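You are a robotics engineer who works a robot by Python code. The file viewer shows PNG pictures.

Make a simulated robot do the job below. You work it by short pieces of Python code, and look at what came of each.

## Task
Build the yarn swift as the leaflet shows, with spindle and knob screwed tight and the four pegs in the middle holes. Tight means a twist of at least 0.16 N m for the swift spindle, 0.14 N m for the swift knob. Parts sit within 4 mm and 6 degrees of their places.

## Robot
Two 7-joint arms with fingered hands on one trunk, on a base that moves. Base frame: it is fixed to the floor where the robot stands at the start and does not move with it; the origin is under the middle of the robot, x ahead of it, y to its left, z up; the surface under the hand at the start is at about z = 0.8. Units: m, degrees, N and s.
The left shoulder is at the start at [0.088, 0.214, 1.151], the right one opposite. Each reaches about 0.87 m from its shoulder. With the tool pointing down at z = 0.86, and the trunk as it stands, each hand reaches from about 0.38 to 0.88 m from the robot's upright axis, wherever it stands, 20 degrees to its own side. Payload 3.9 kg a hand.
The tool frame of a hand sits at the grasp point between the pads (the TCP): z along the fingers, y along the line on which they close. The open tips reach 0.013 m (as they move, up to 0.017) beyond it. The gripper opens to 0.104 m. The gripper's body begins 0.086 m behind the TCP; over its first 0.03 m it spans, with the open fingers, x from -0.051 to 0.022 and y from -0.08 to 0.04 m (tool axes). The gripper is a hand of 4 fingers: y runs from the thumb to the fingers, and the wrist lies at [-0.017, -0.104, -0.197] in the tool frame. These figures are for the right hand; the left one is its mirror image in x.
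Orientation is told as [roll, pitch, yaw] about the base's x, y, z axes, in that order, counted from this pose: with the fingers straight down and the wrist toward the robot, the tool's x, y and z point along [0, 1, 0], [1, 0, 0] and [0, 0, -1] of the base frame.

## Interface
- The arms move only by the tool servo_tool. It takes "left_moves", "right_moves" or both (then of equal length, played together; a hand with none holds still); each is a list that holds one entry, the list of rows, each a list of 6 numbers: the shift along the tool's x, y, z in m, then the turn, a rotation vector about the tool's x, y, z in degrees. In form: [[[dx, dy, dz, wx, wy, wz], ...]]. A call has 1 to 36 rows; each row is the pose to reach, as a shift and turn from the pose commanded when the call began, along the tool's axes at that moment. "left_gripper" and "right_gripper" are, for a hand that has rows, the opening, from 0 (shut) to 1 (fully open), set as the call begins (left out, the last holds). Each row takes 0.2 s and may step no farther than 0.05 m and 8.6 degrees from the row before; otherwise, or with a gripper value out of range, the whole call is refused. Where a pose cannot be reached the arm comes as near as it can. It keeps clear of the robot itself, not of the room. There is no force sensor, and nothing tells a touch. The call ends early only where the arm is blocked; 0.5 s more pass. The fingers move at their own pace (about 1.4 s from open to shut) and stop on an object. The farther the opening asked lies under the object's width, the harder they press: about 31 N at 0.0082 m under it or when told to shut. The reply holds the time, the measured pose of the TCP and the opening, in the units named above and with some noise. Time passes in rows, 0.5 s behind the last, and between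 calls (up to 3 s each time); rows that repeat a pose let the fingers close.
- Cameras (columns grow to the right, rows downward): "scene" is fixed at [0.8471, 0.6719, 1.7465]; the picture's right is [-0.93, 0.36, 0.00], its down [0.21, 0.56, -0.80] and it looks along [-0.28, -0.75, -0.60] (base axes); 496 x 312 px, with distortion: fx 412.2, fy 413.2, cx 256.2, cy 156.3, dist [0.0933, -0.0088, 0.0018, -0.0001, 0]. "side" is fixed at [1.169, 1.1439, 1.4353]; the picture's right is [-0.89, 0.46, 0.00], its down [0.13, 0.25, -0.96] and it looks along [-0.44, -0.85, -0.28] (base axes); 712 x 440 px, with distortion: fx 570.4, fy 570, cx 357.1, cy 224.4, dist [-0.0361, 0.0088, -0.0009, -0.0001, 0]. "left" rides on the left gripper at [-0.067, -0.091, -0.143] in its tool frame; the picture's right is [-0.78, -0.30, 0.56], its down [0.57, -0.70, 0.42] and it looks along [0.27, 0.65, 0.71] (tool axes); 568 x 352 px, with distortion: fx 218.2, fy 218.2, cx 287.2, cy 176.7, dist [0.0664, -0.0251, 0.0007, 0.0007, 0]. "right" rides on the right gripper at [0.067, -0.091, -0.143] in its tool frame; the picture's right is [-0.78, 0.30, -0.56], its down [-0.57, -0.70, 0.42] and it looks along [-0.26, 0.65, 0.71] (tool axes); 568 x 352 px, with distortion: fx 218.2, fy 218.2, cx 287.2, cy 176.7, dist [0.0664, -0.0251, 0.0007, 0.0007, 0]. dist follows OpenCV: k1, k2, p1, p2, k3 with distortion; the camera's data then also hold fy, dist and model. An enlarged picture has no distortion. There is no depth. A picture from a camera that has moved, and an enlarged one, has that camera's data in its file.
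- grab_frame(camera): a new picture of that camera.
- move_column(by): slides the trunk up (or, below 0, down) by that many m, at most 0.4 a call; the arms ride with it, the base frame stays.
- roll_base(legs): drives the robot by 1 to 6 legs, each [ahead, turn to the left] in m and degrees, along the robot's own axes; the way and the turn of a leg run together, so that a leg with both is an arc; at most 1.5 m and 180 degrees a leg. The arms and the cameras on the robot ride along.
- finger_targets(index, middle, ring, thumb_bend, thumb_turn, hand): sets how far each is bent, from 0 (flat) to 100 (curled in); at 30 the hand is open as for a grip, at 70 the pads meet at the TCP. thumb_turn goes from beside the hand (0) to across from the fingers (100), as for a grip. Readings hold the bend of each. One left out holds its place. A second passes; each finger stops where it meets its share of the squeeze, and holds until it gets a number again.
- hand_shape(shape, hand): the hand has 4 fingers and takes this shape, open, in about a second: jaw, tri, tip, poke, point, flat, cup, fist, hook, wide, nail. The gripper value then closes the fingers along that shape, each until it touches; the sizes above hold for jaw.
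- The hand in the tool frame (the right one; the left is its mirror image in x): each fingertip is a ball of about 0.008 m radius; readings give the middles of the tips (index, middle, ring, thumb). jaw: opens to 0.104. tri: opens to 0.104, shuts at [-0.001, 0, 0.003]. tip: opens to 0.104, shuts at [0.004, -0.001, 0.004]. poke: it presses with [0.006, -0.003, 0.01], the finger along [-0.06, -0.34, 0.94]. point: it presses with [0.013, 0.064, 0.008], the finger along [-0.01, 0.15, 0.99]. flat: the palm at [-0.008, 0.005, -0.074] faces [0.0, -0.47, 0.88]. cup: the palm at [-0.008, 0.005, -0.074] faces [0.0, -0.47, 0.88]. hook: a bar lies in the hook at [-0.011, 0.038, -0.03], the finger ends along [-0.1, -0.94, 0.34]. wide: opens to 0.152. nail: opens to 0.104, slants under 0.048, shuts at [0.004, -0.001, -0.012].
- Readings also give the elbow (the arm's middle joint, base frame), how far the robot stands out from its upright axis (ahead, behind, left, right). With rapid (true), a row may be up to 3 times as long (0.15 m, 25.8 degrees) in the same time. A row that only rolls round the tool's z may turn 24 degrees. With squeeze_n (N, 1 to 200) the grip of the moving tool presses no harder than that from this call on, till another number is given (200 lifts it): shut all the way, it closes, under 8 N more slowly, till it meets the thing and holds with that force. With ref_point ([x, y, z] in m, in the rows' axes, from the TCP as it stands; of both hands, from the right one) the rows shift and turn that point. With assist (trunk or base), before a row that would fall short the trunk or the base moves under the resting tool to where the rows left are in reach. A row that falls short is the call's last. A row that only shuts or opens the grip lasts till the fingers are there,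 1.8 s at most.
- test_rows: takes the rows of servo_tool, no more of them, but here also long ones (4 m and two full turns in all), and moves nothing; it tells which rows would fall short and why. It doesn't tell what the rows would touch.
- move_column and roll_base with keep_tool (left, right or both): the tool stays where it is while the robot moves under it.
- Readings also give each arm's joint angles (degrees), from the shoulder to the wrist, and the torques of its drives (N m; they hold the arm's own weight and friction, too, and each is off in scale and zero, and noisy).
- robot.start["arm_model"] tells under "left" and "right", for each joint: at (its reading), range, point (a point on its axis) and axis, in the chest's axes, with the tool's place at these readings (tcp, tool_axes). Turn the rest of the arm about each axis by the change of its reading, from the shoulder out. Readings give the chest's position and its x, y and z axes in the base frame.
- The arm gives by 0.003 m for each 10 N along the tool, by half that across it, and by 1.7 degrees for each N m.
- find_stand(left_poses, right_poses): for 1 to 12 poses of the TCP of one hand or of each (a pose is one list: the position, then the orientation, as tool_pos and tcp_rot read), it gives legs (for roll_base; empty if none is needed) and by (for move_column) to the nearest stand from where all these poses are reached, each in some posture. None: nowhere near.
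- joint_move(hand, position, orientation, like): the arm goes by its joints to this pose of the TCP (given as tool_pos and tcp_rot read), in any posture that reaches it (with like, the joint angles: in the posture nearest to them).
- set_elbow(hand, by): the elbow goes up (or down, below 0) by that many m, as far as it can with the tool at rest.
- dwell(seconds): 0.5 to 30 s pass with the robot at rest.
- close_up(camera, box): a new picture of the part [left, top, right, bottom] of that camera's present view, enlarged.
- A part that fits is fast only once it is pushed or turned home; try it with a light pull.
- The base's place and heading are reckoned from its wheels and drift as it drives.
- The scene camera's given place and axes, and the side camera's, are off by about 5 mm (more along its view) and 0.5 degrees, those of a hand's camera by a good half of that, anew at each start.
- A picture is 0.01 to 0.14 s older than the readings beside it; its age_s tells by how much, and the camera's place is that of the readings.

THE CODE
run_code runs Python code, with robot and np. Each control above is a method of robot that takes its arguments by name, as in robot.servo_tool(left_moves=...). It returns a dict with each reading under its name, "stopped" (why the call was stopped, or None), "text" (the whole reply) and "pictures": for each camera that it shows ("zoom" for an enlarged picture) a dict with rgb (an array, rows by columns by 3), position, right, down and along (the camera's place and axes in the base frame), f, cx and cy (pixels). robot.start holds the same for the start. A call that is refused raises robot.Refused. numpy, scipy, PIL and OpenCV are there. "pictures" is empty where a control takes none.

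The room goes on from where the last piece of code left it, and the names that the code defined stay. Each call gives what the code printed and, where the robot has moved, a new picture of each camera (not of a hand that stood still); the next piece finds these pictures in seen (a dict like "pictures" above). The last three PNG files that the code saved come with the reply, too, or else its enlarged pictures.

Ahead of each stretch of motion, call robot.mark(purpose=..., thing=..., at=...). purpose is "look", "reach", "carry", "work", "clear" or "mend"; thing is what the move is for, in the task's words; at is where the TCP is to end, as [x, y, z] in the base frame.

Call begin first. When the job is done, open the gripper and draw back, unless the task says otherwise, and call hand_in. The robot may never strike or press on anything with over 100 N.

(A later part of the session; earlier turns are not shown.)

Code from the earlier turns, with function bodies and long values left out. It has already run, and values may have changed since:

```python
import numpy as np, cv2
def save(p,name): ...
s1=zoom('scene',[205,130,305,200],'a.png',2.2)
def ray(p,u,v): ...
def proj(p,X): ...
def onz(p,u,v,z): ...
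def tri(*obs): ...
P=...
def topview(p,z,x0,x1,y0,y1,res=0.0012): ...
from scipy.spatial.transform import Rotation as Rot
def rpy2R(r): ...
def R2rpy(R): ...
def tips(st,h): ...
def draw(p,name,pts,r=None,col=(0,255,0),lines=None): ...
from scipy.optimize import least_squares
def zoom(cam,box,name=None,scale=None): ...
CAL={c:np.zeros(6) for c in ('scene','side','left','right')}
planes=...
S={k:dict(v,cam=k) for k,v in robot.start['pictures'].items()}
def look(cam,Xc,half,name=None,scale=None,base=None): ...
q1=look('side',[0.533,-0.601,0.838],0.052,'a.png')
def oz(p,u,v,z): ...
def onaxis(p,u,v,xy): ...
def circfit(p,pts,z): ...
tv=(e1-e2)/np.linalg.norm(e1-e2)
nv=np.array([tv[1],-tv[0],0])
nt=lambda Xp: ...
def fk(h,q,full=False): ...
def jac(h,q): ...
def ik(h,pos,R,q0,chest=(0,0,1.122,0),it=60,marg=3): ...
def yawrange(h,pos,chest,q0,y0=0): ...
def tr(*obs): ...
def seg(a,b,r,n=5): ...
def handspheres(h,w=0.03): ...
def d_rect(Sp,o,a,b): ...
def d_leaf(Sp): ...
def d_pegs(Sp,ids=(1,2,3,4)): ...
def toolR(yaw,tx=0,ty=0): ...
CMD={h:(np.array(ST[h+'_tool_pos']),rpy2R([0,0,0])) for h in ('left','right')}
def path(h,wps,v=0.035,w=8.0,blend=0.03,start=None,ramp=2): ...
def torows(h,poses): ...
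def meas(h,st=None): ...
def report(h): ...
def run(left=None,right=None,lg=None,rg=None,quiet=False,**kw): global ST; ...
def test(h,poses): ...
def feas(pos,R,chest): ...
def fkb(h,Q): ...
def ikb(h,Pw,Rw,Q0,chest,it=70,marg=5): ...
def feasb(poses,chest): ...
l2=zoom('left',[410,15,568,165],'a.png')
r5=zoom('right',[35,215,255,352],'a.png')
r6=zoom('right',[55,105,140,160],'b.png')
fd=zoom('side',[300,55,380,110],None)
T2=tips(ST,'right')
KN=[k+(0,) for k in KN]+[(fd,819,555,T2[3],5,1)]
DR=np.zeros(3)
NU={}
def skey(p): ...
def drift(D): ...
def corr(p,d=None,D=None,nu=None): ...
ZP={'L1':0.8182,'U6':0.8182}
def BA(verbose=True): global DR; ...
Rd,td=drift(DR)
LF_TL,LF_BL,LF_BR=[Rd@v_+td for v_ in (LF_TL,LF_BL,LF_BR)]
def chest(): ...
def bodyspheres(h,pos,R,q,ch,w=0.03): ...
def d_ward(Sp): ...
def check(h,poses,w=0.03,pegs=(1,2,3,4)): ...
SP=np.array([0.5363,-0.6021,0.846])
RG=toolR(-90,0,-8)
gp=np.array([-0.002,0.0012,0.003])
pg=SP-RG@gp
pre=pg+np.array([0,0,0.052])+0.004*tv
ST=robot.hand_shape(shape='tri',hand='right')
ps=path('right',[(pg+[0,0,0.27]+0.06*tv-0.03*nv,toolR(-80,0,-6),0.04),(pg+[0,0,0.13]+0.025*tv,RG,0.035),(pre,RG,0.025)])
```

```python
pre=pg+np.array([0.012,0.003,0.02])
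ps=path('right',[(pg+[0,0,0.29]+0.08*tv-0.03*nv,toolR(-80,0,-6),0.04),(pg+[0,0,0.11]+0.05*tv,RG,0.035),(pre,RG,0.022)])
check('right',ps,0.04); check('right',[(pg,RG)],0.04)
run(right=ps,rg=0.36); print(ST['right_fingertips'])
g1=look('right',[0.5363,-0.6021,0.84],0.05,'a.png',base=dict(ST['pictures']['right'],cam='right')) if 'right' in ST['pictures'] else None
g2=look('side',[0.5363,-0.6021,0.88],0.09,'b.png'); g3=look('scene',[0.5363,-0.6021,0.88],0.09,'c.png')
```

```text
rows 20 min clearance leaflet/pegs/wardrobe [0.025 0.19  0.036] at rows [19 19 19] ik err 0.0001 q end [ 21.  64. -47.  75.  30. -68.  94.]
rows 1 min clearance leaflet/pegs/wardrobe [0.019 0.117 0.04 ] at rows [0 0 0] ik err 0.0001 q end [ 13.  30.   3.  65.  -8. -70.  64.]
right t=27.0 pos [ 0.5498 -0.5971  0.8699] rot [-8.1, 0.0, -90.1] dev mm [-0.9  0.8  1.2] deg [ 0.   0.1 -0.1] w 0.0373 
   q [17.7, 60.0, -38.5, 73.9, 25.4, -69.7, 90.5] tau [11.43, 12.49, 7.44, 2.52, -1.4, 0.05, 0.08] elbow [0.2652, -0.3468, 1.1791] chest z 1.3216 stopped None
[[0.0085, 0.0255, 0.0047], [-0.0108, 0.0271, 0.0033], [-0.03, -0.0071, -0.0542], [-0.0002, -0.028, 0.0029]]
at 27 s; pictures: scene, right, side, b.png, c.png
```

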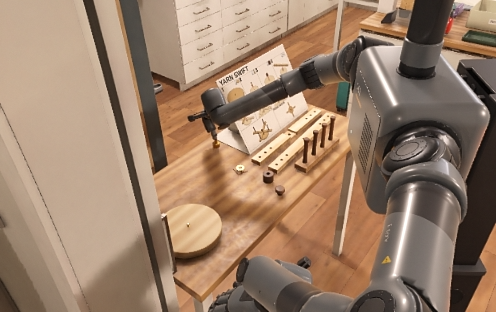

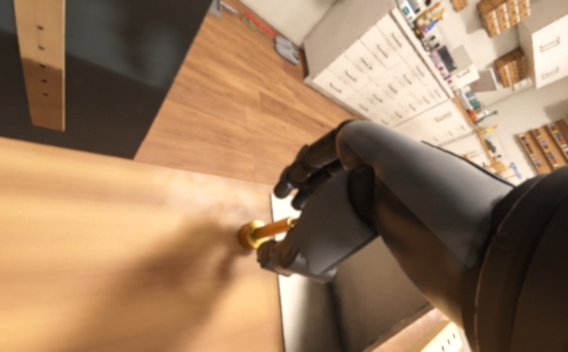

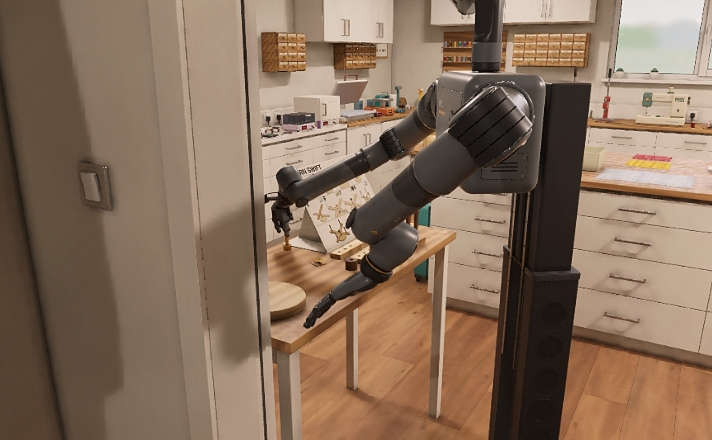

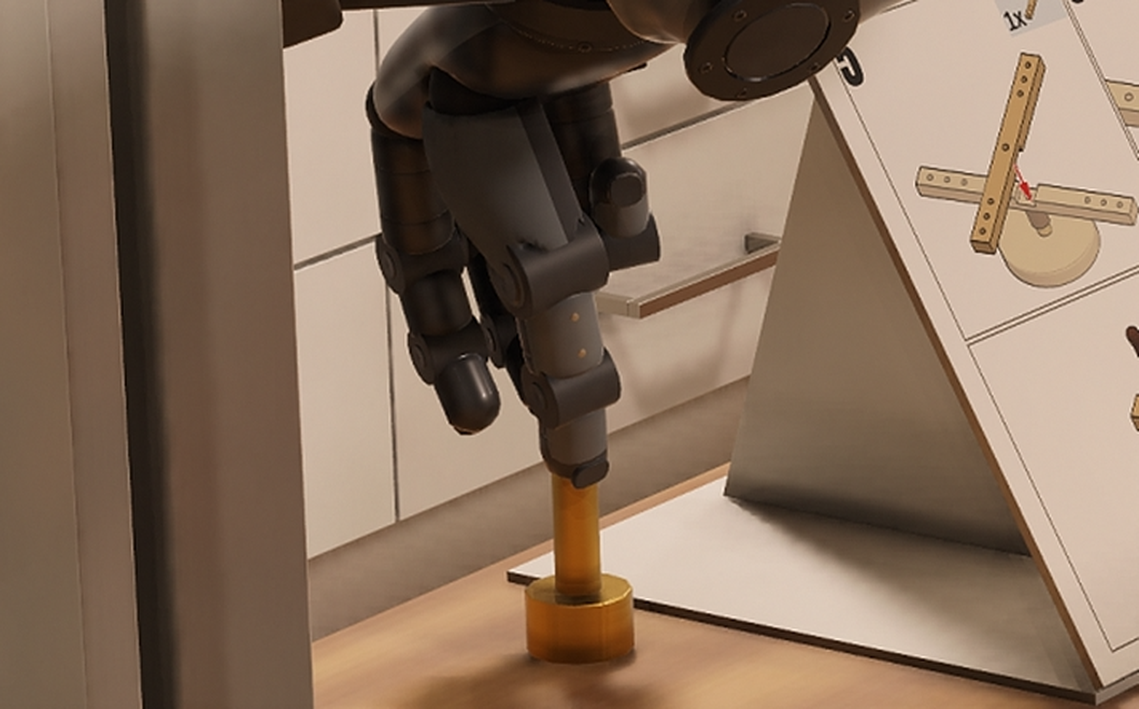

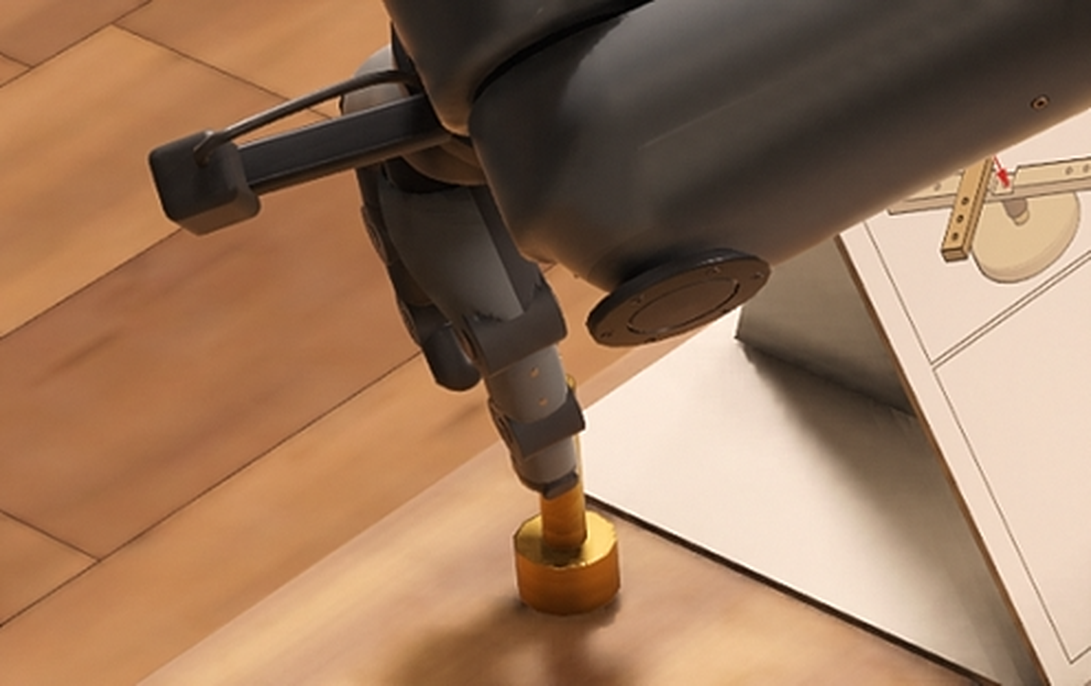

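```python
def hcam(h):
    return dict(robot.grab_frame(camera=h)['pictures'][h],cam=h)
def look(cam,Xc,half,name=None,scale=None):
    p=corr(hcam(cam) if cam in('left','right') else S[cam]); u,v=proj(p,Xc)[0]; h=half*p['f']/((np.array(Xc)-p['position'])@p['along'])
    H,W=p['rgb'].shape[:2]; w=h*W/H
    return zoom(cam,[max(0,u-w),max(0,v-h),min(W,u+w),min(H,v+h)],name,scale)
def ring(c,r,ax=(0,0,1),n=48):
    ax=np.array(ax,float); a_=np.cross(ax,[1,0,0.01]); a_/=np.linalg.norm(a_); b_=np.cross(ax,a_); th=np.linspace(0,2*np.pi,n+1)
    return np.array(c)+r*(np.outer(np.cos(th),a_)+np.outer(np.sin(th),b_))
def rev(p,c,prof,ax=(0,0,1)):
    """outline of a turned part; prof: [(r,z0,z1)] along ax from c"""
    ax=np.array(ax,float); c=np.array(c); L=[]; v=np.cross(ax,c-corr(p)['position']); v/=np.linalg.norm(v)
    for r,z0,z1 in prof:
        L+=[ring(c+ax*z0,r,ax),ring(c+ax*z1,r,ax)]+[np.array([c+ax*z0+s*r*v,c+ax*z1+s*r*v]) for s in(-1,1)]
    return L
SPIN=[(0.0139,0,0.016),(0.006,0.016,0.0655),(0.003,0.0655,0.0755)]
g1=look('right',[0.5363,-0.6021,0.84],0.045)
draw(corr(g1),'a.png',tips(ST,'right'),0.008,lines=rev(g1,[0.5363,-0.6021,0.8002],SPIN)); draw(g1,'b.png',None)
draw(corr(g3),'c.png',tips(ST,'right'),0.008,lines=rev(g3,[0.5363,-0.6021,0.8002],SPIN))
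```

```text
at 27 s; pictures: a.png, b.png, c.png
```

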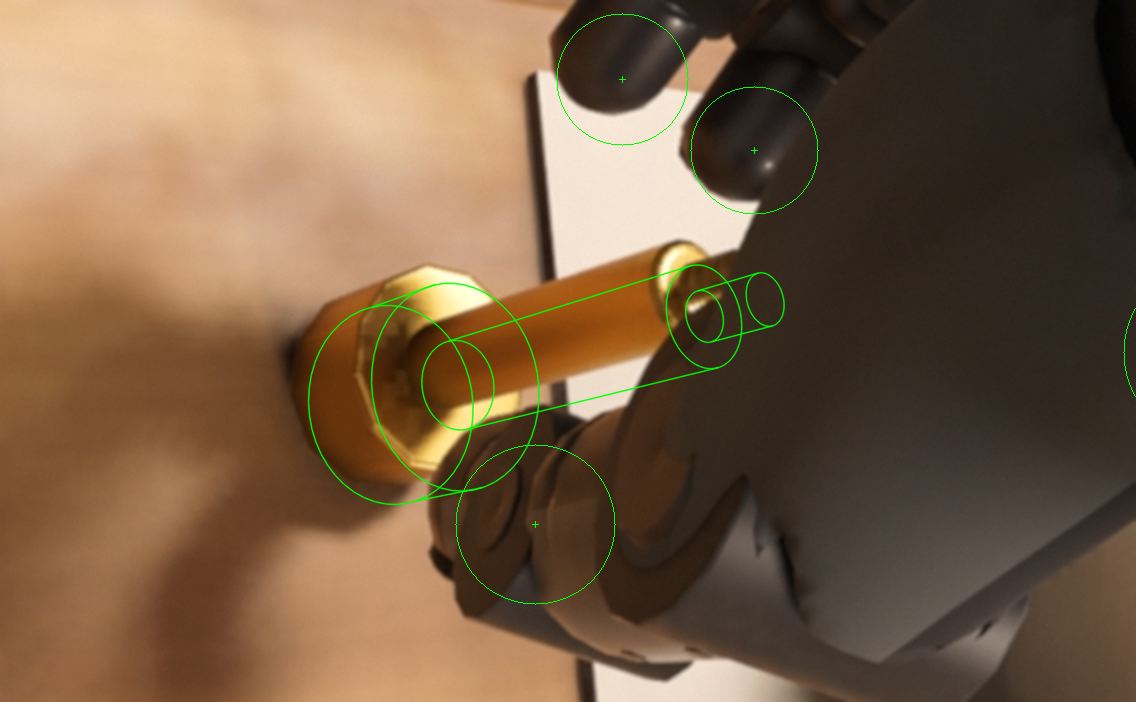

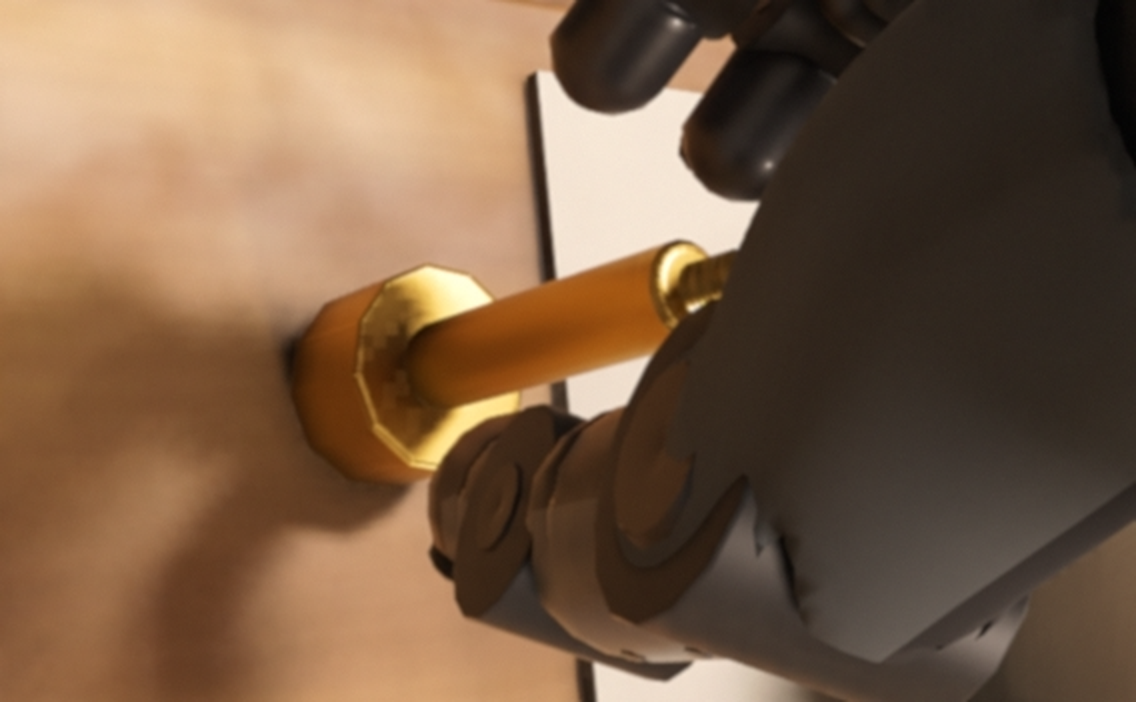

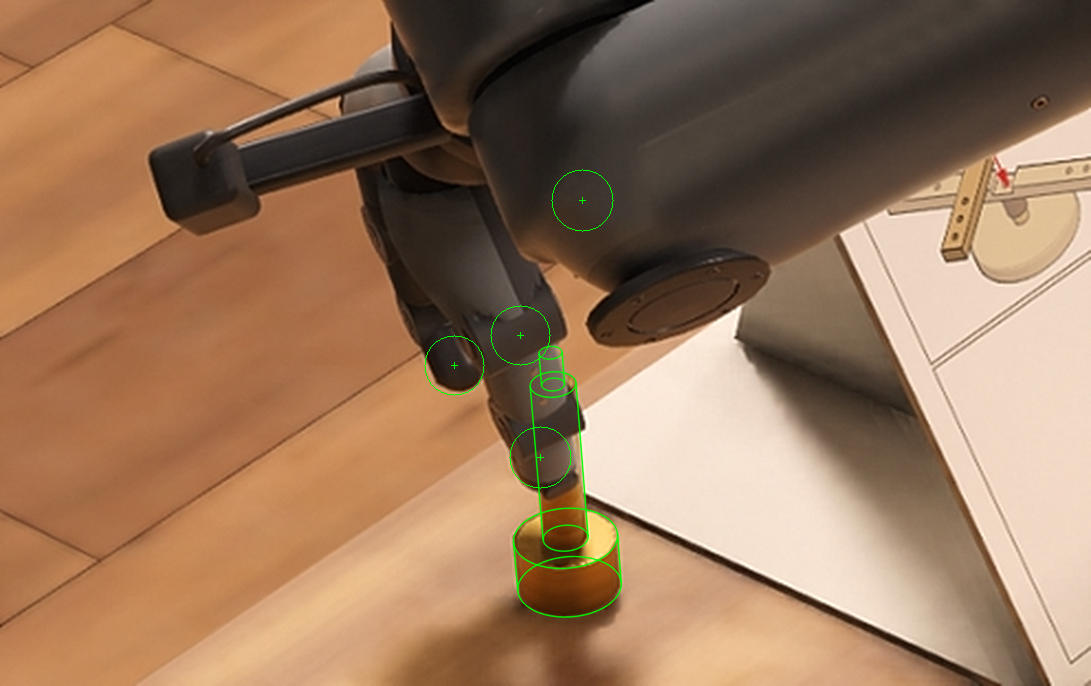

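```python
P['spcollar']=[(q1,574,490,2),(s1,163,129,2),(l2,623,224,2),(g1,441,366,2.5),(g3,566,537,2)]
P['spsh']=[(q1,562,174,2),(l2,592,106,2),(g1,688,293,4)]
P['plate']=[(q1,449,461,2),(l2,693,152,2),(g1,539,71,3)]
T3=tips(ST,'right')
KN+=[(g1,612,56,T3[0],8,1),(g1,742,143,T3[1],8,1),(g3,453,361,T3[0],4,1)]
X=BA()
draw(corr(g1),'a.png',tips(ST,'right'),0.008,lines=rev(g1,X['spcollar']-[0,0,0.016],SPIN))
```

```text
rms 0.573 drift [ 0.7189 -4.4052] 0.28
scene [ -1.3469   4.9711 -13.5243] [-0.3164 -0.0768  0.4409]
side [ 2.899  -2.9679  1.4079] [-0.0668 -0.2097 -0.1176]
left [-2.4682 -0.5987 -3.6802] [-0.1285  0.0391  0.0258]
right [2.0409 0.7578 0.3791] [0.0422 0.0498 0.1576]
left [ 0.3371 -0.1566  1.089 ] [-0.0802 -0.296  -0.025 ] [ 0.0313  0.0075 -0.0183]
left [ 0.5167 -0.1835  1.3595] [-0.0313  0.2617 -0.0189] [-0.0447 -0.0037  0.0209]
right [ 0.2476 -0.4365  1.4557] [-0.3411  0.3364  0.0474] [-0.0592 -0.0696 -0.0288]
right [ 0.2477 -0.4369  1.2569] [-0.1673 -0.221   0.2876] [0.0158 0.018  0.0441]
right [ 0.3456 -0.3586  1.4548] [ 0.3091 -0.4839 -0.3422] [0.0785 0.027  0.0111]
right [ 0.636  -0.5076  1.0017] [0.3009 0.3996 0.0049] [-0.0258  0.0229 -0.0105]
L1 [ 0.4114 -0.4542  0.8178] 0.6
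L2 [ 0.3818 -0.4729  0.8179] 0.8
L3 [ 0.3522 -0.4915  0.8178] 1.0
U1 [ 0.3716 -0.3897  0.8178] 0.2
U2 [ 0.3425 -0.4092  0.8179] 1.1
U3 [ 0.3134 -0.4288  0.8178] 0.8
spacer [ 0.4241 -0.3398  0.83  ] 1.2
washer [ 0.4985 -0.4266  0.8131] 2.0
knob [ 0.4143 -0.2589  0.8266] 2.2
Lc [ 0.2421 -0.5606  0.8094] 3.2
peg1 [ 0.2714 -0.3614  0.9247] 0.8
peg2 [ 0.2199 -0.392   0.9247] 1.9
peg3 [ 0.1684 -0.4233  0.9247] 0.4
peg4 [ 0.1171 -0.4535  0.9247] 0.2
L4 [ 0.1323 -0.6314  0.8178] 0.5
L6 [ 0.0721 -0.6695  0.8178] 0.4
U4 [ 0.0965 -0.5743  0.8178] 0.2
U6 [ 0.0381 -0.6135  0.8178] 0.7
Uc [ 0.2053 -0.5023  0.8178] 0.6
stud [ 0.7397 -0.2026  0.8351] 2.4
spcollar [ 0.5369 -0.603   0.8152] 2.0
tcornerFL [ 1.0229 -0.3832  0.7925] 0.5
Lcor1 [ 0.443  -0.4576  0.8175] 1.3
Lcor2 [ 0.4218 -0.4237  0.8178] 1.1
Ucor2 [ 0.3813 -0.3591  0.8178] 1.8
Ucor1 [ 0.4032 -0.3923  0.8175] 1.6
rackc [ 0.3097 -0.3679  0.822 ] 1.5
sptop [ 0.5371 -0.6026  0.8753] 5.1
spsh [ 0.537 -0.603  0.865] 1.3
plate [ 0.5356 -0.6631  0.8018] 0.7
at 27 s; pictures: a.png
```

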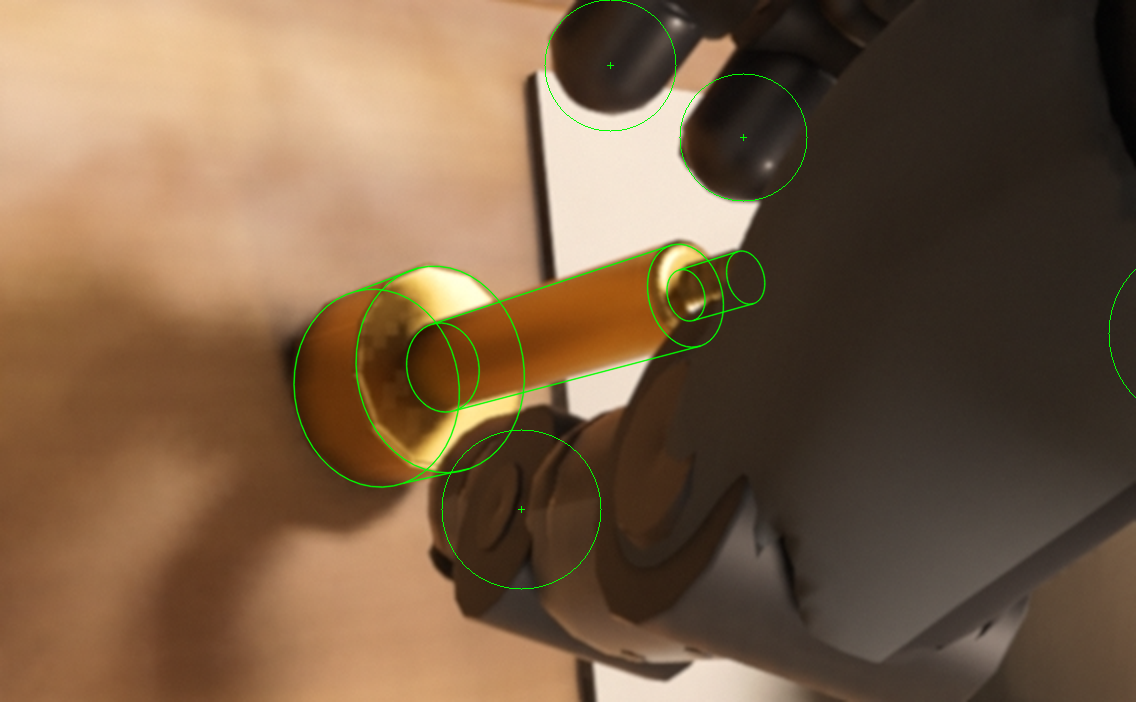

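```python
def dev(h): return meas(h)[0]-CMD[h][0]
def hold(h,n=1): return [CMD[h]]*n
SP=np.array([0.537,-0.603,0.846]); gp=np.array([-0.0015,0.0008,0.004]); pg=SP-RG@gp
robot.mark(purpose='reach',thing='swift spindle',at=pg.tolist())
run(right=path('right',[(pg-dev('right'),RG,0.012)],ramp=1))
run(right=hold('right'),rg=0,squeeze_n=22); print(ST['right_fingertips'],ST['right_bend'])
g1=look('right',[0.537,-0.603,0.83],0.04); draw(corr(g1),'a.png',tips(ST,'right'),0.008,lines=rev(g1,[0.537,-0.603,0.7997],SPIN))
g2=look('side',[0.537,-0.603,0.84],0.05); draw(corr(g2),'b.png',tips(ST,'right'),0.008,lines=rev(g2,[0.537,-0.603,0.7997],SPIN))
```

```text
right t=28.1 pos [ 0.5392 -0.6028  0.8475] rot [-8.1, 0.0, -90.1] dev mm [-0.7  0.2 -1. ] deg [ 0.   0.1 -0.1] w 0.0373 
   q [17.0, 58.6, -39.2, 70.7, 24.4, -66.5, 90.8] tau [11.53, 12.05, 7.31, 1.63, -1.34, 0.05, 0.02] elbow [0.2645, -0.3429, 1.1729] chest z 1.3216 stopped None
right t=29.8 pos [ 0.5394 -0.6031  0.8473] rot [-8.1, 0.0, -90.1] dev mm [-0.5 -0.1 -1.2] deg [ 0.   0.1 -0.1] w 0.0018 
   q [17.0, 58.6, -39.3, 70.6, 24.3, -66.5, 90.8] tau [11.03, 12.65, 7.42, 2.38, -1.39, -0.01, 0.06] elbow [0.2645, -0.3429, 1.1729] chest z 1.3216 stopped None
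[[0.0065, 0.0063, 0.0042], [-0.0114, 0.0074, 0.0034], [-0.03, -0.0071, -0.0542], [0.0005, -0.0126, 0.0031]] [70.0, 70.0, 95.0, 67.0, 100.0]
at 30 s; pictures: scene, right, side, a.png, b.png
```

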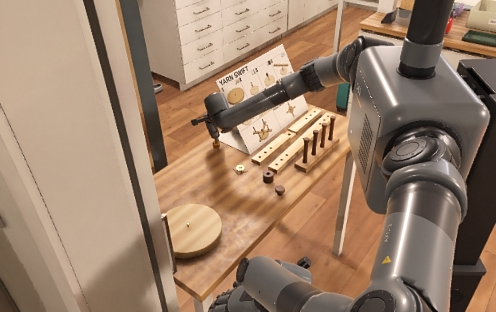

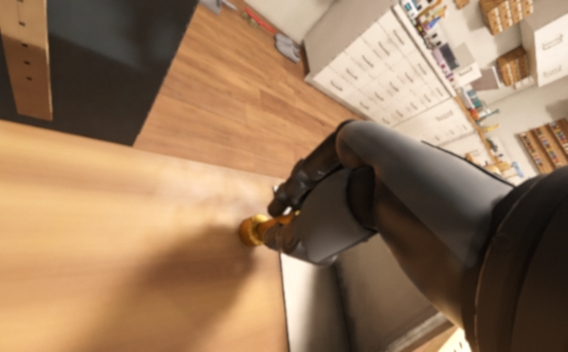

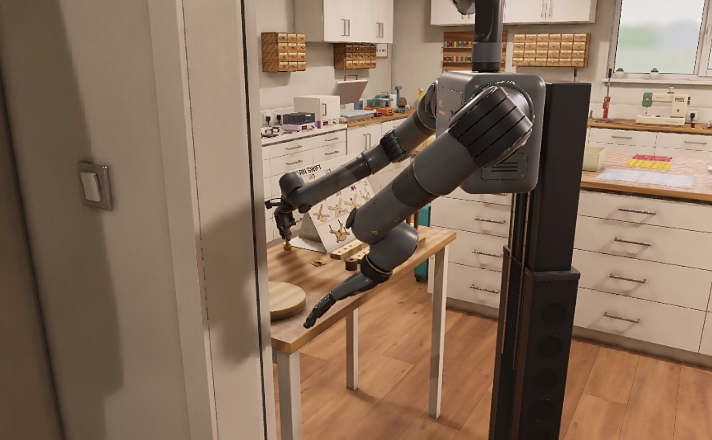

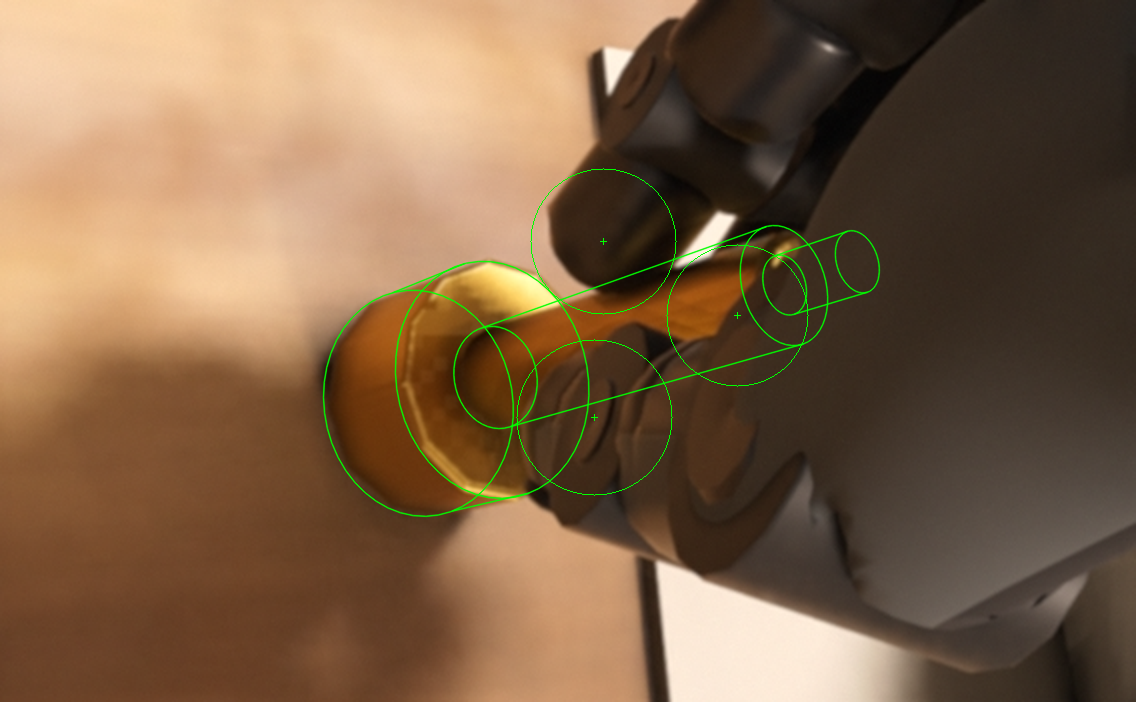

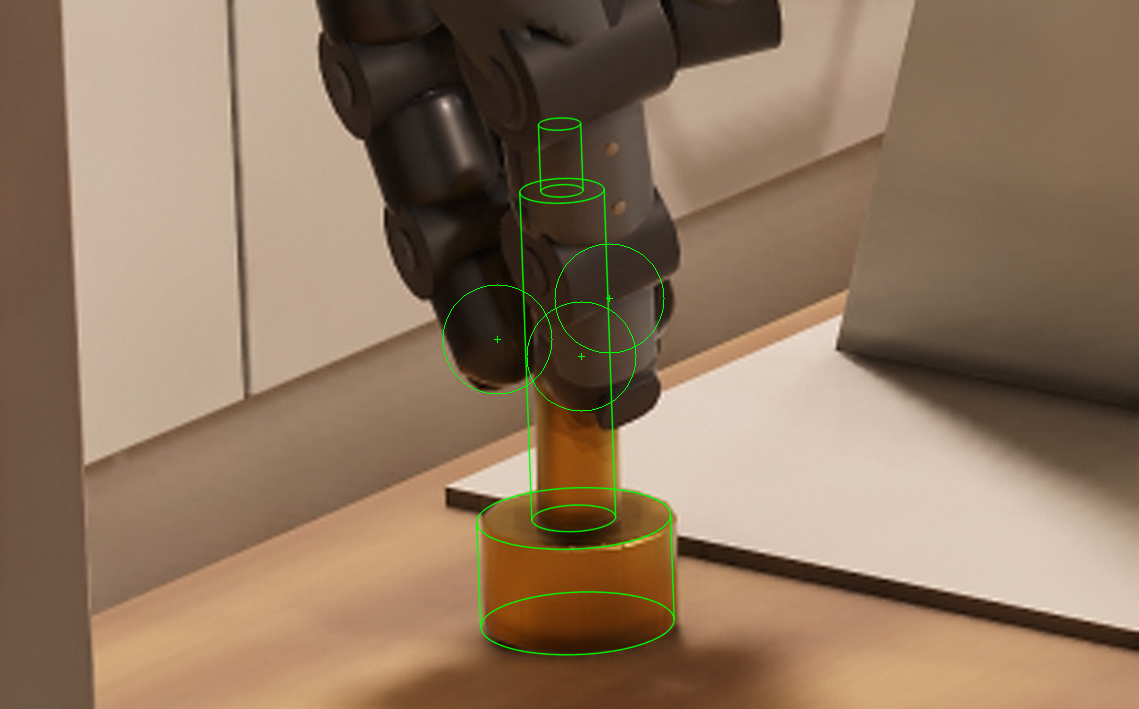

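```python
p_,R_=meas('right'); bS=R_.T@(np.array([0.5366,-0.6027,0.7997])-p_); aS=R_.T@np.array([0,0,1.]); print(bS,aS)
STUD=X['stud'].copy()
R1=toolR(45,0,-8); p1=STUD+[0,0,0.007]-R1@bS
c0=CMD['right'][0]
ps=path('right',[(c0+[0.004,0.002,0.02],RG,0.012),(c0+[0.06,0.06,0.06],toolR(-80,0,-8),0.03),(p1+[-0.01,-0.02,0.03],toolR(38,0,-8),0.04),(p1,R1,0.015)])
check('right',ps); test('right',ps)
```

```text
[ 0.0039 -0.0004  0.0475] [-0.1409  0.     -0.99  ]
rows 24 min clearance leaflet/pegs/wardrobe [0.02  0.165 0.039] at rows [1 0 0] ik err 0.0 q end [ 44.  61. -73. 103.  67. -30. -16.]
every row is in reach
right fingertips at the last pose, as now bent (base frame): [[0.739, -0.192, 0.885], [0.752, -0.204, 0.887], [0.75, -0.221, 0.947], [0.73, -0.21, 0.887]]
at 30 s; pictures: scene, side
```

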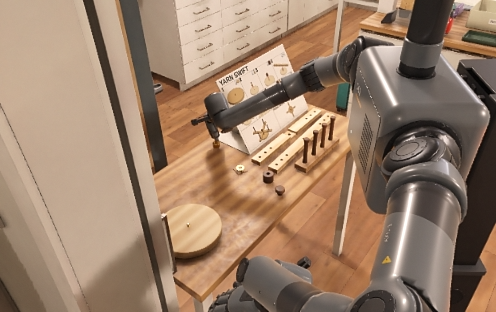

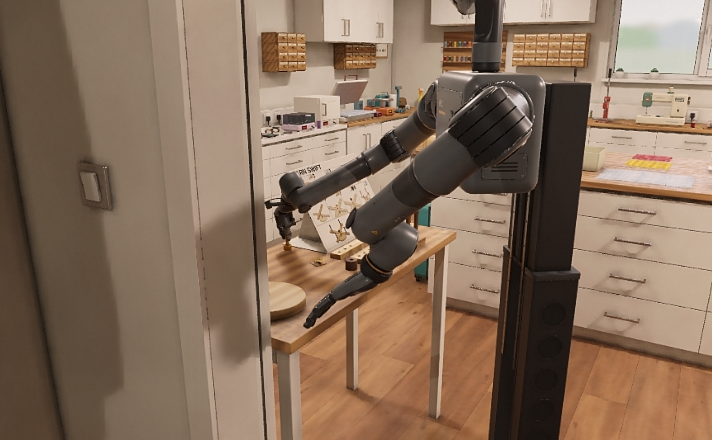

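```python
p1=STUD+[0,0,0.025]-R1@bS
robot.mark(purpose='carry',thing='swift spindle',at=(p1-[0,0,0.028]).tolist())
ps=path('right',[(c0+[0.004,0.002,0.02],RG,0.012),(c0+[0.06,0.06,0.06],toolR(-80,0,-8),0.03),(p1+[-0.008,-0.016,0.012],toolR(38,0,-8),0.04),(p1,R1,0.015)])
run(right=ps); print(ST['right_fingertips'])
p_,R_=meas('right')
g1=look('right',STUD+[0,0,0.025],0.04); draw(corr(g1),'a.png',[STUD],lines=rev(g1,p_+R_@bS,SPIN,R_@aS)+rev(g1,STUD,[(0.004,-0.011,0)]))
g3=look('scene',STUD+[0,0,0.04],0.055); draw(corr(g3),'b.png',[STUD],lines=rev(g3,p_+R_@bS,SPIN,R_@aS)+rev(g3,STUD,[(0.004,-0.011,0)]))
```

```text
right t=34.8 pos [ 0.7384 -0.2001  0.9064] rot [-7.8, 0.2, 44.9] dev mm [ 0.3  0.3 -1.3] deg [ 0.    0.28 -0.1 ] w 0.0002 
   q [46.9, 62.9, -74.2, 105.5, 68.3, -30.4, -14.5] tau [14.45, 7.07, 9.46, 2.73, -0.73, 0.83, 0.01] elbow [0.3486, -0.3639, 1.247] chest z 1.3218 stopped None
[[0.007, 0.0052, 0.005], [-0.0106, 0.0067, 0.0034], [-0.03, -0.004, -0.0648], [-0.0018, -0.0108, 0.0022]]
at 35 s; pictures: scene, right, side, a.png, b.png
```

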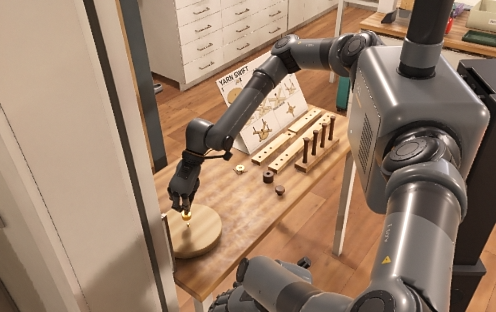

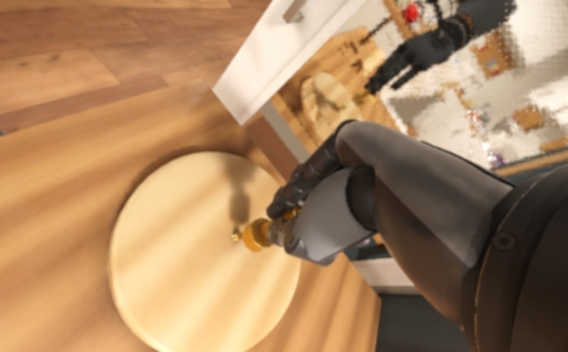

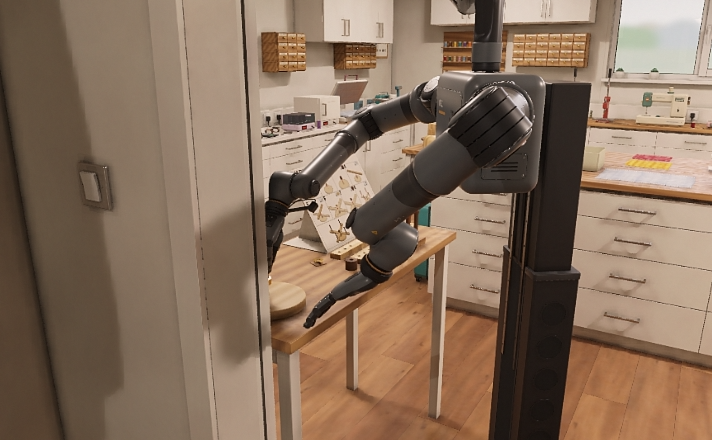

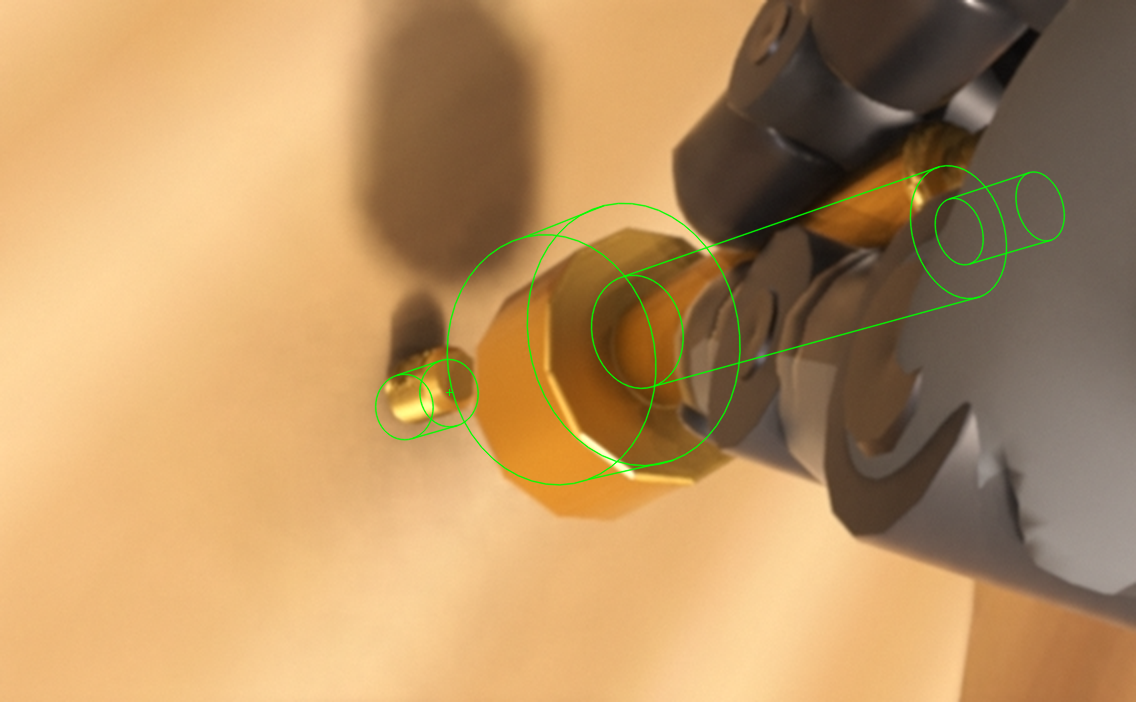

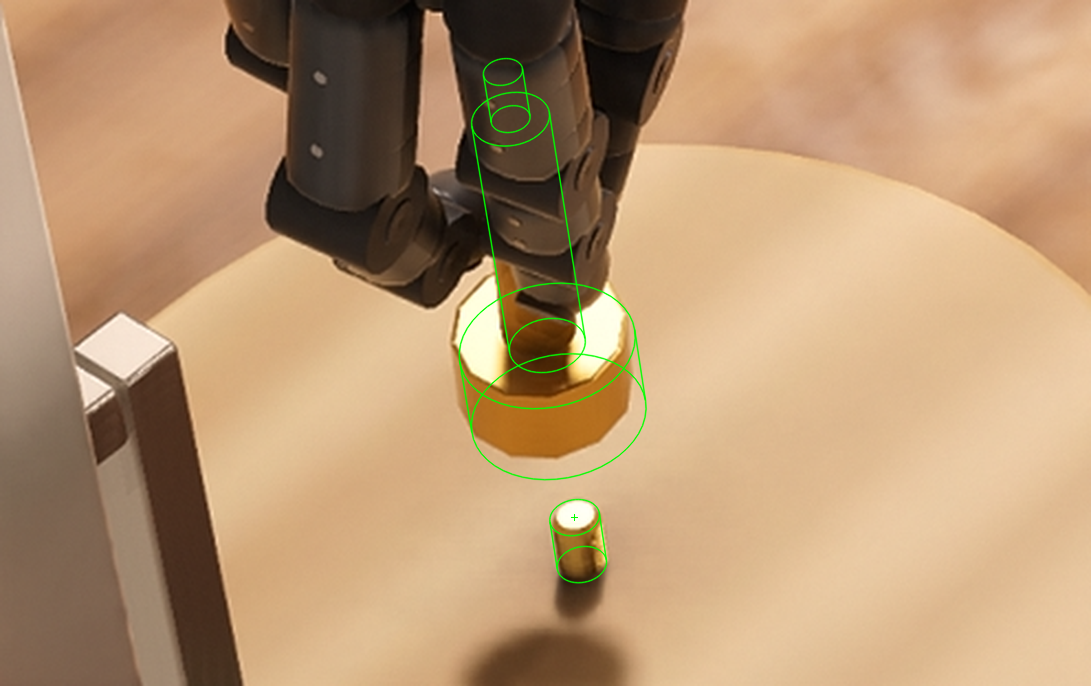

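```python
g1=look('right',STUD+[0,0,0.04],0.03,'a.png'); g3=look('scene',STUD+[0,0,0.03],0.04,'b.png'); print(g1['f'],g3['f'])
g2=look('side',STUD+[-0.01,0,0.05],0.06,'c.png')
```

```text
1174.6 4773.4
at 35 s; pictures: a.png, b.png, c.png
```

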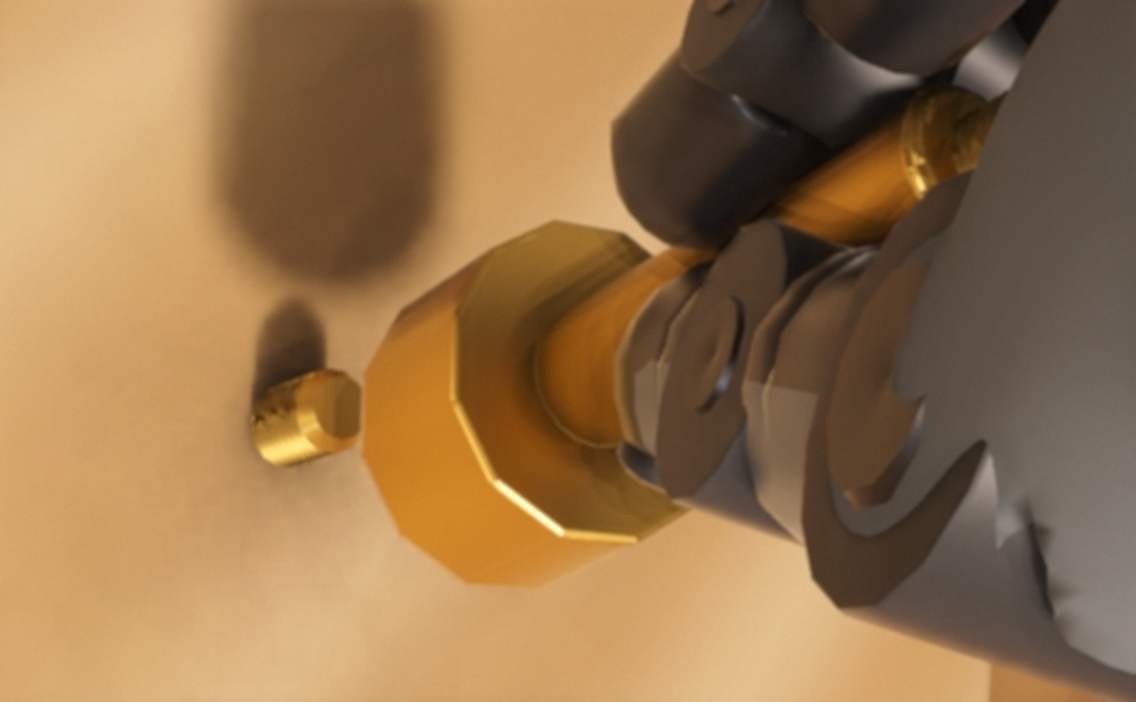

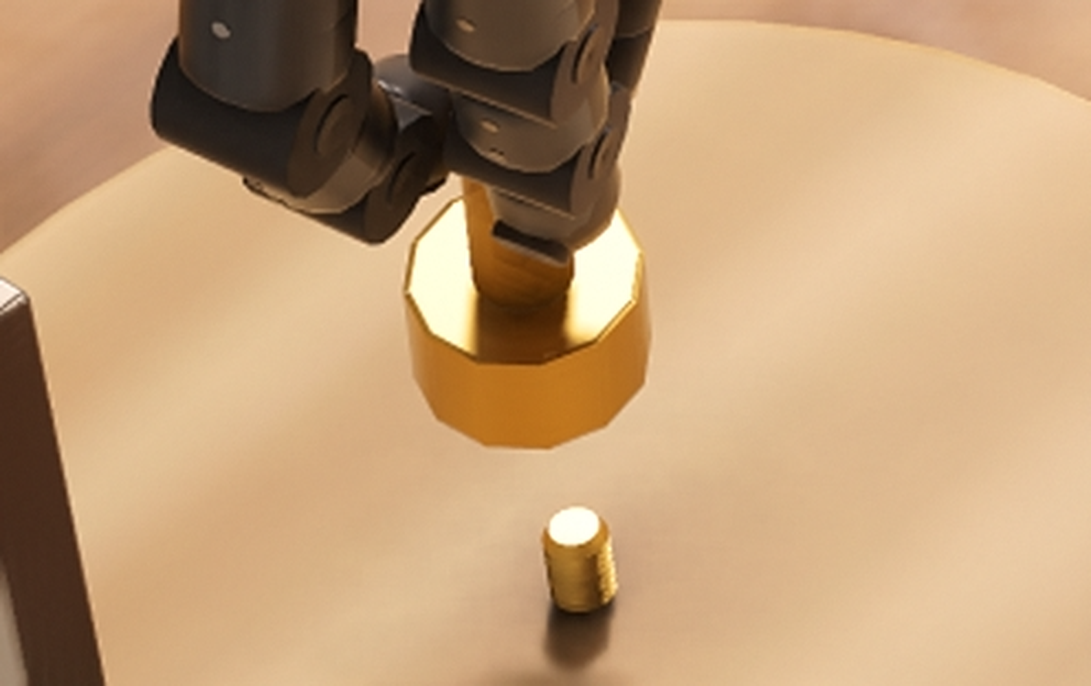

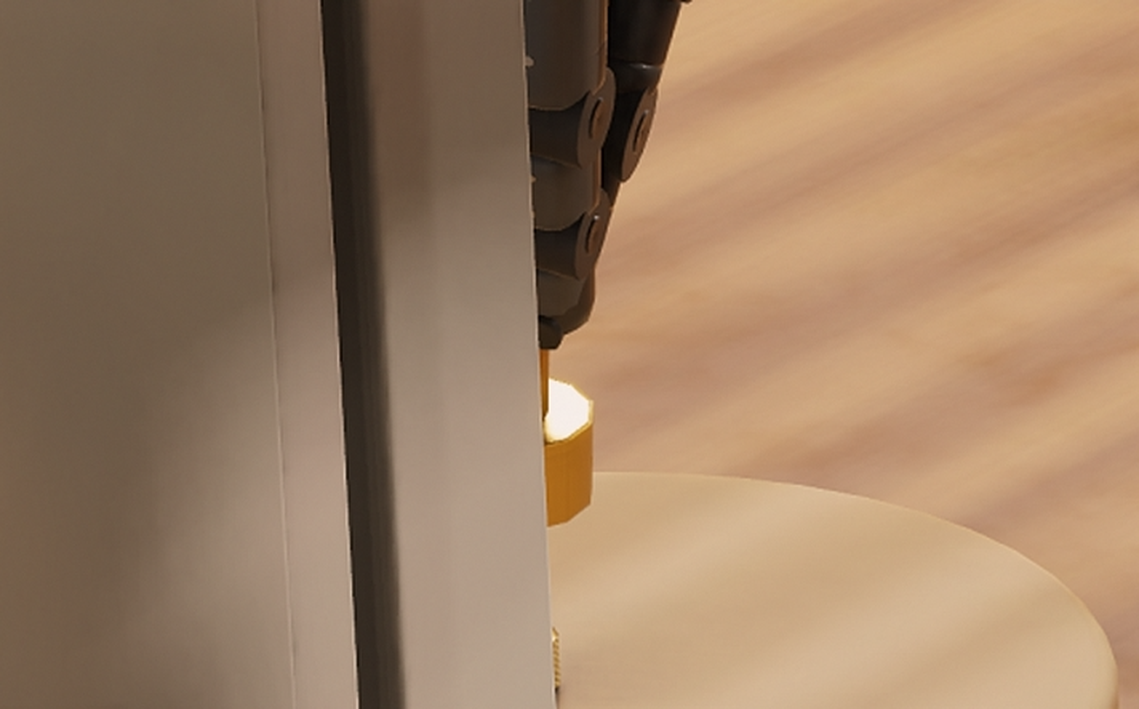

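```python
P['stud']+=[(g1,341,404,2),(g3,574,525,1.5)]
X=BA(False); STUD=X['stud'].copy(); print('stud',STUD,[np.round(proj(corr(o[0]),STUD)[0]-o[1:3],1).tolist() for o in P['stud']],NU[skey(g1)])
def axis_of(a2): return np.array([a2[0],a2[1],np.sqrt(1-a2[0]**2-a2[1]**2)])
def dseg(uv,pts):
    a_=uv[:-1];b_=uv[1:]-uv[:-1]; out=[]
    for q in pts:
        t=np.clip(((q-a_)*b_).sum(1)/(b_*b_).sum(1),0,1); d=q-a_-t[:,None]*b_; i=np.argmin((d*d).sum(1))
        out.append(np.sign(b_[i,0]*d[i,1]-b_[i,1]*d[i,0])*np.linalg.norm(d[i]))
    return np.array(out)
def fitrev(obs,c0,a0=(0,0),tilt_sg=0.5,z_sg=None,dr_sg=None):
    """obs: (pic,kind,r,z or (z0,z1),pts[,sigma]); kind ring / sil / pt.  returns origin, axis"""
    def res(x):
        c=x[:3]; ax=axis_of(x[3:5]); out=[]
        for o in obs:
            p=corr(o[0]); pts=np.array(o[4],float); sg=o[5] if len(o)>5 else 1.5; r=o[2]+x[5]
            if o[1]=='ring': out.append(dseg(proj(p,ring(c+ax*o[3],r,ax,96)),pts)/sg)
            elif o[1]=='pt': out.append((proj(p,c+ax*o[3])[0]-pts[0])/sg)
            else:
                d=np.array([ray(p,u,v)[1] for u,v in pts]); n=np.cross(d,ax); n/=np.linalg.norm(n,axis=1)[:,None]
                out.append((np.abs(n@(c-p['position']))-r)*p['f']*p['scale']/((c-p['position'])@p['along'])/sg)
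        out.append((x[3:5]-a0)/tilt_sg); out.append([x[5]/(dr_sg or 1e-5)])
        if z_sg: out.append([(x[2]-c0[2])/z_sg])
        return np.concatenate(out)
    s=least_squares(res,np.r_[c0,a0,0],x_scale=[.001]*3+[.02]*2+[.001],loss='soft_l1',f_scale=2)
    sd=np.sqrt(np.diag(np.linalg.pinv(s.jac.T@s.jac)))
    ax=axis_of(s.x[3:5]); print('fit',s.x[:3],'axis',ax,'tilt %.1f'%np.degrees(np.arccos(ax[2])),'dr %.2f'%(s.x[5]*1000),'rms %.2f'%np.sqrt((s.fun**2).mean()),'sd mm',np.round(sd[:3]*1000,2),'deg',np.round(np.degrees(sd[3:5]),1))
    return s.x[:3],ax
obs=[(g1,'ring',0.014,0.016,[(553,221),(493,249),(454,316),(455,401),(495,481),(561,535),(636,541),(625,234)],2),
(g1,'ring',0.014,0,[(402,309),(363,372),(361,452),(400,533),(467,583),(531,588)],2),
(g3,'ring',0.014,0.016,[(416,238),(404,291),(425,337),(474,362),(538,364),(599,344),(638,299),(642,249)]),
(g3,'ring',0.014,0,[(437,417),(486,446),(549,449),(606,425),(645,381),(413,368)]),
(g1,'sil',0.006,0,[(560,325),(660,255),(780,198),(895,122)],2),(g3,'sil',0.006,0,[(463,185),(471,270),(574,270)])]
cS,axS=fitrev(obs,p_+R_@bS,dr_sg=0.0003)
bS=R_.T@(cS-p_); aS=R_.T@axS; print(bS,aS)
draw(corr(g1),'a.png',[STUD],lines=rev(g1,cS,SPIN,axS)+rev(g1,STUD,[(0.004,-0.011,0)])); draw(corr(g3),'b.png',[STUD],lines=rev(g3,cS,SPIN,axS)+rev(g3,STUD,[(0.004,-0.011,0)]))
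```

```text
rms 0.574 drift [ 1.1744 -3.9215] 0.284
scene [ -1.5096   5.3496 -15.1024] [-0.305  -0.0597  0.4513]
side [ 2.5604 -2.5715  0.0172] [-0.0521 -0.1872 -0.1081]
left [-2.9994 -0.4376 -4.3816] [-0.1001  0.0077  0.0761]
right [ 1.8768  1.2811 -0.5304] [0.104  0.0455 0.2068]
stud [ 0.7401 -0.2014  0.8361] [[-0.1, -1.4], [-0.6, 2.2], [1.3, -0.4], [0.8, -1.8], [0.1, 0.0], [-0.7, -1.6], [-0.1, 0.4], [-0.1, 0.2]] [-0.0001  0.0002 -0.0001 -0.0003 -0.0001 -0.    ]
code43:3: RuntimeWarning: invalid value encountered in sqrt
  def axis_of(a2): return np.array([a2[0],a2[1],np.sqrt(1-a2[0]**2-a2[1]**2)])
fit [ 0.7411 -0.2078  0.8588] axis [-0.009   0.1226  0.9924] tilt 7.1 dr -0.09 rms 1.20 sd mm [0.1  0.09 0.12] deg [0.3 0.2]
[-0.0008 -0.0034  0.0482] [-0.0424  0.0766 -0.9962]
at 35 s; pictures: a.png, b.png
```

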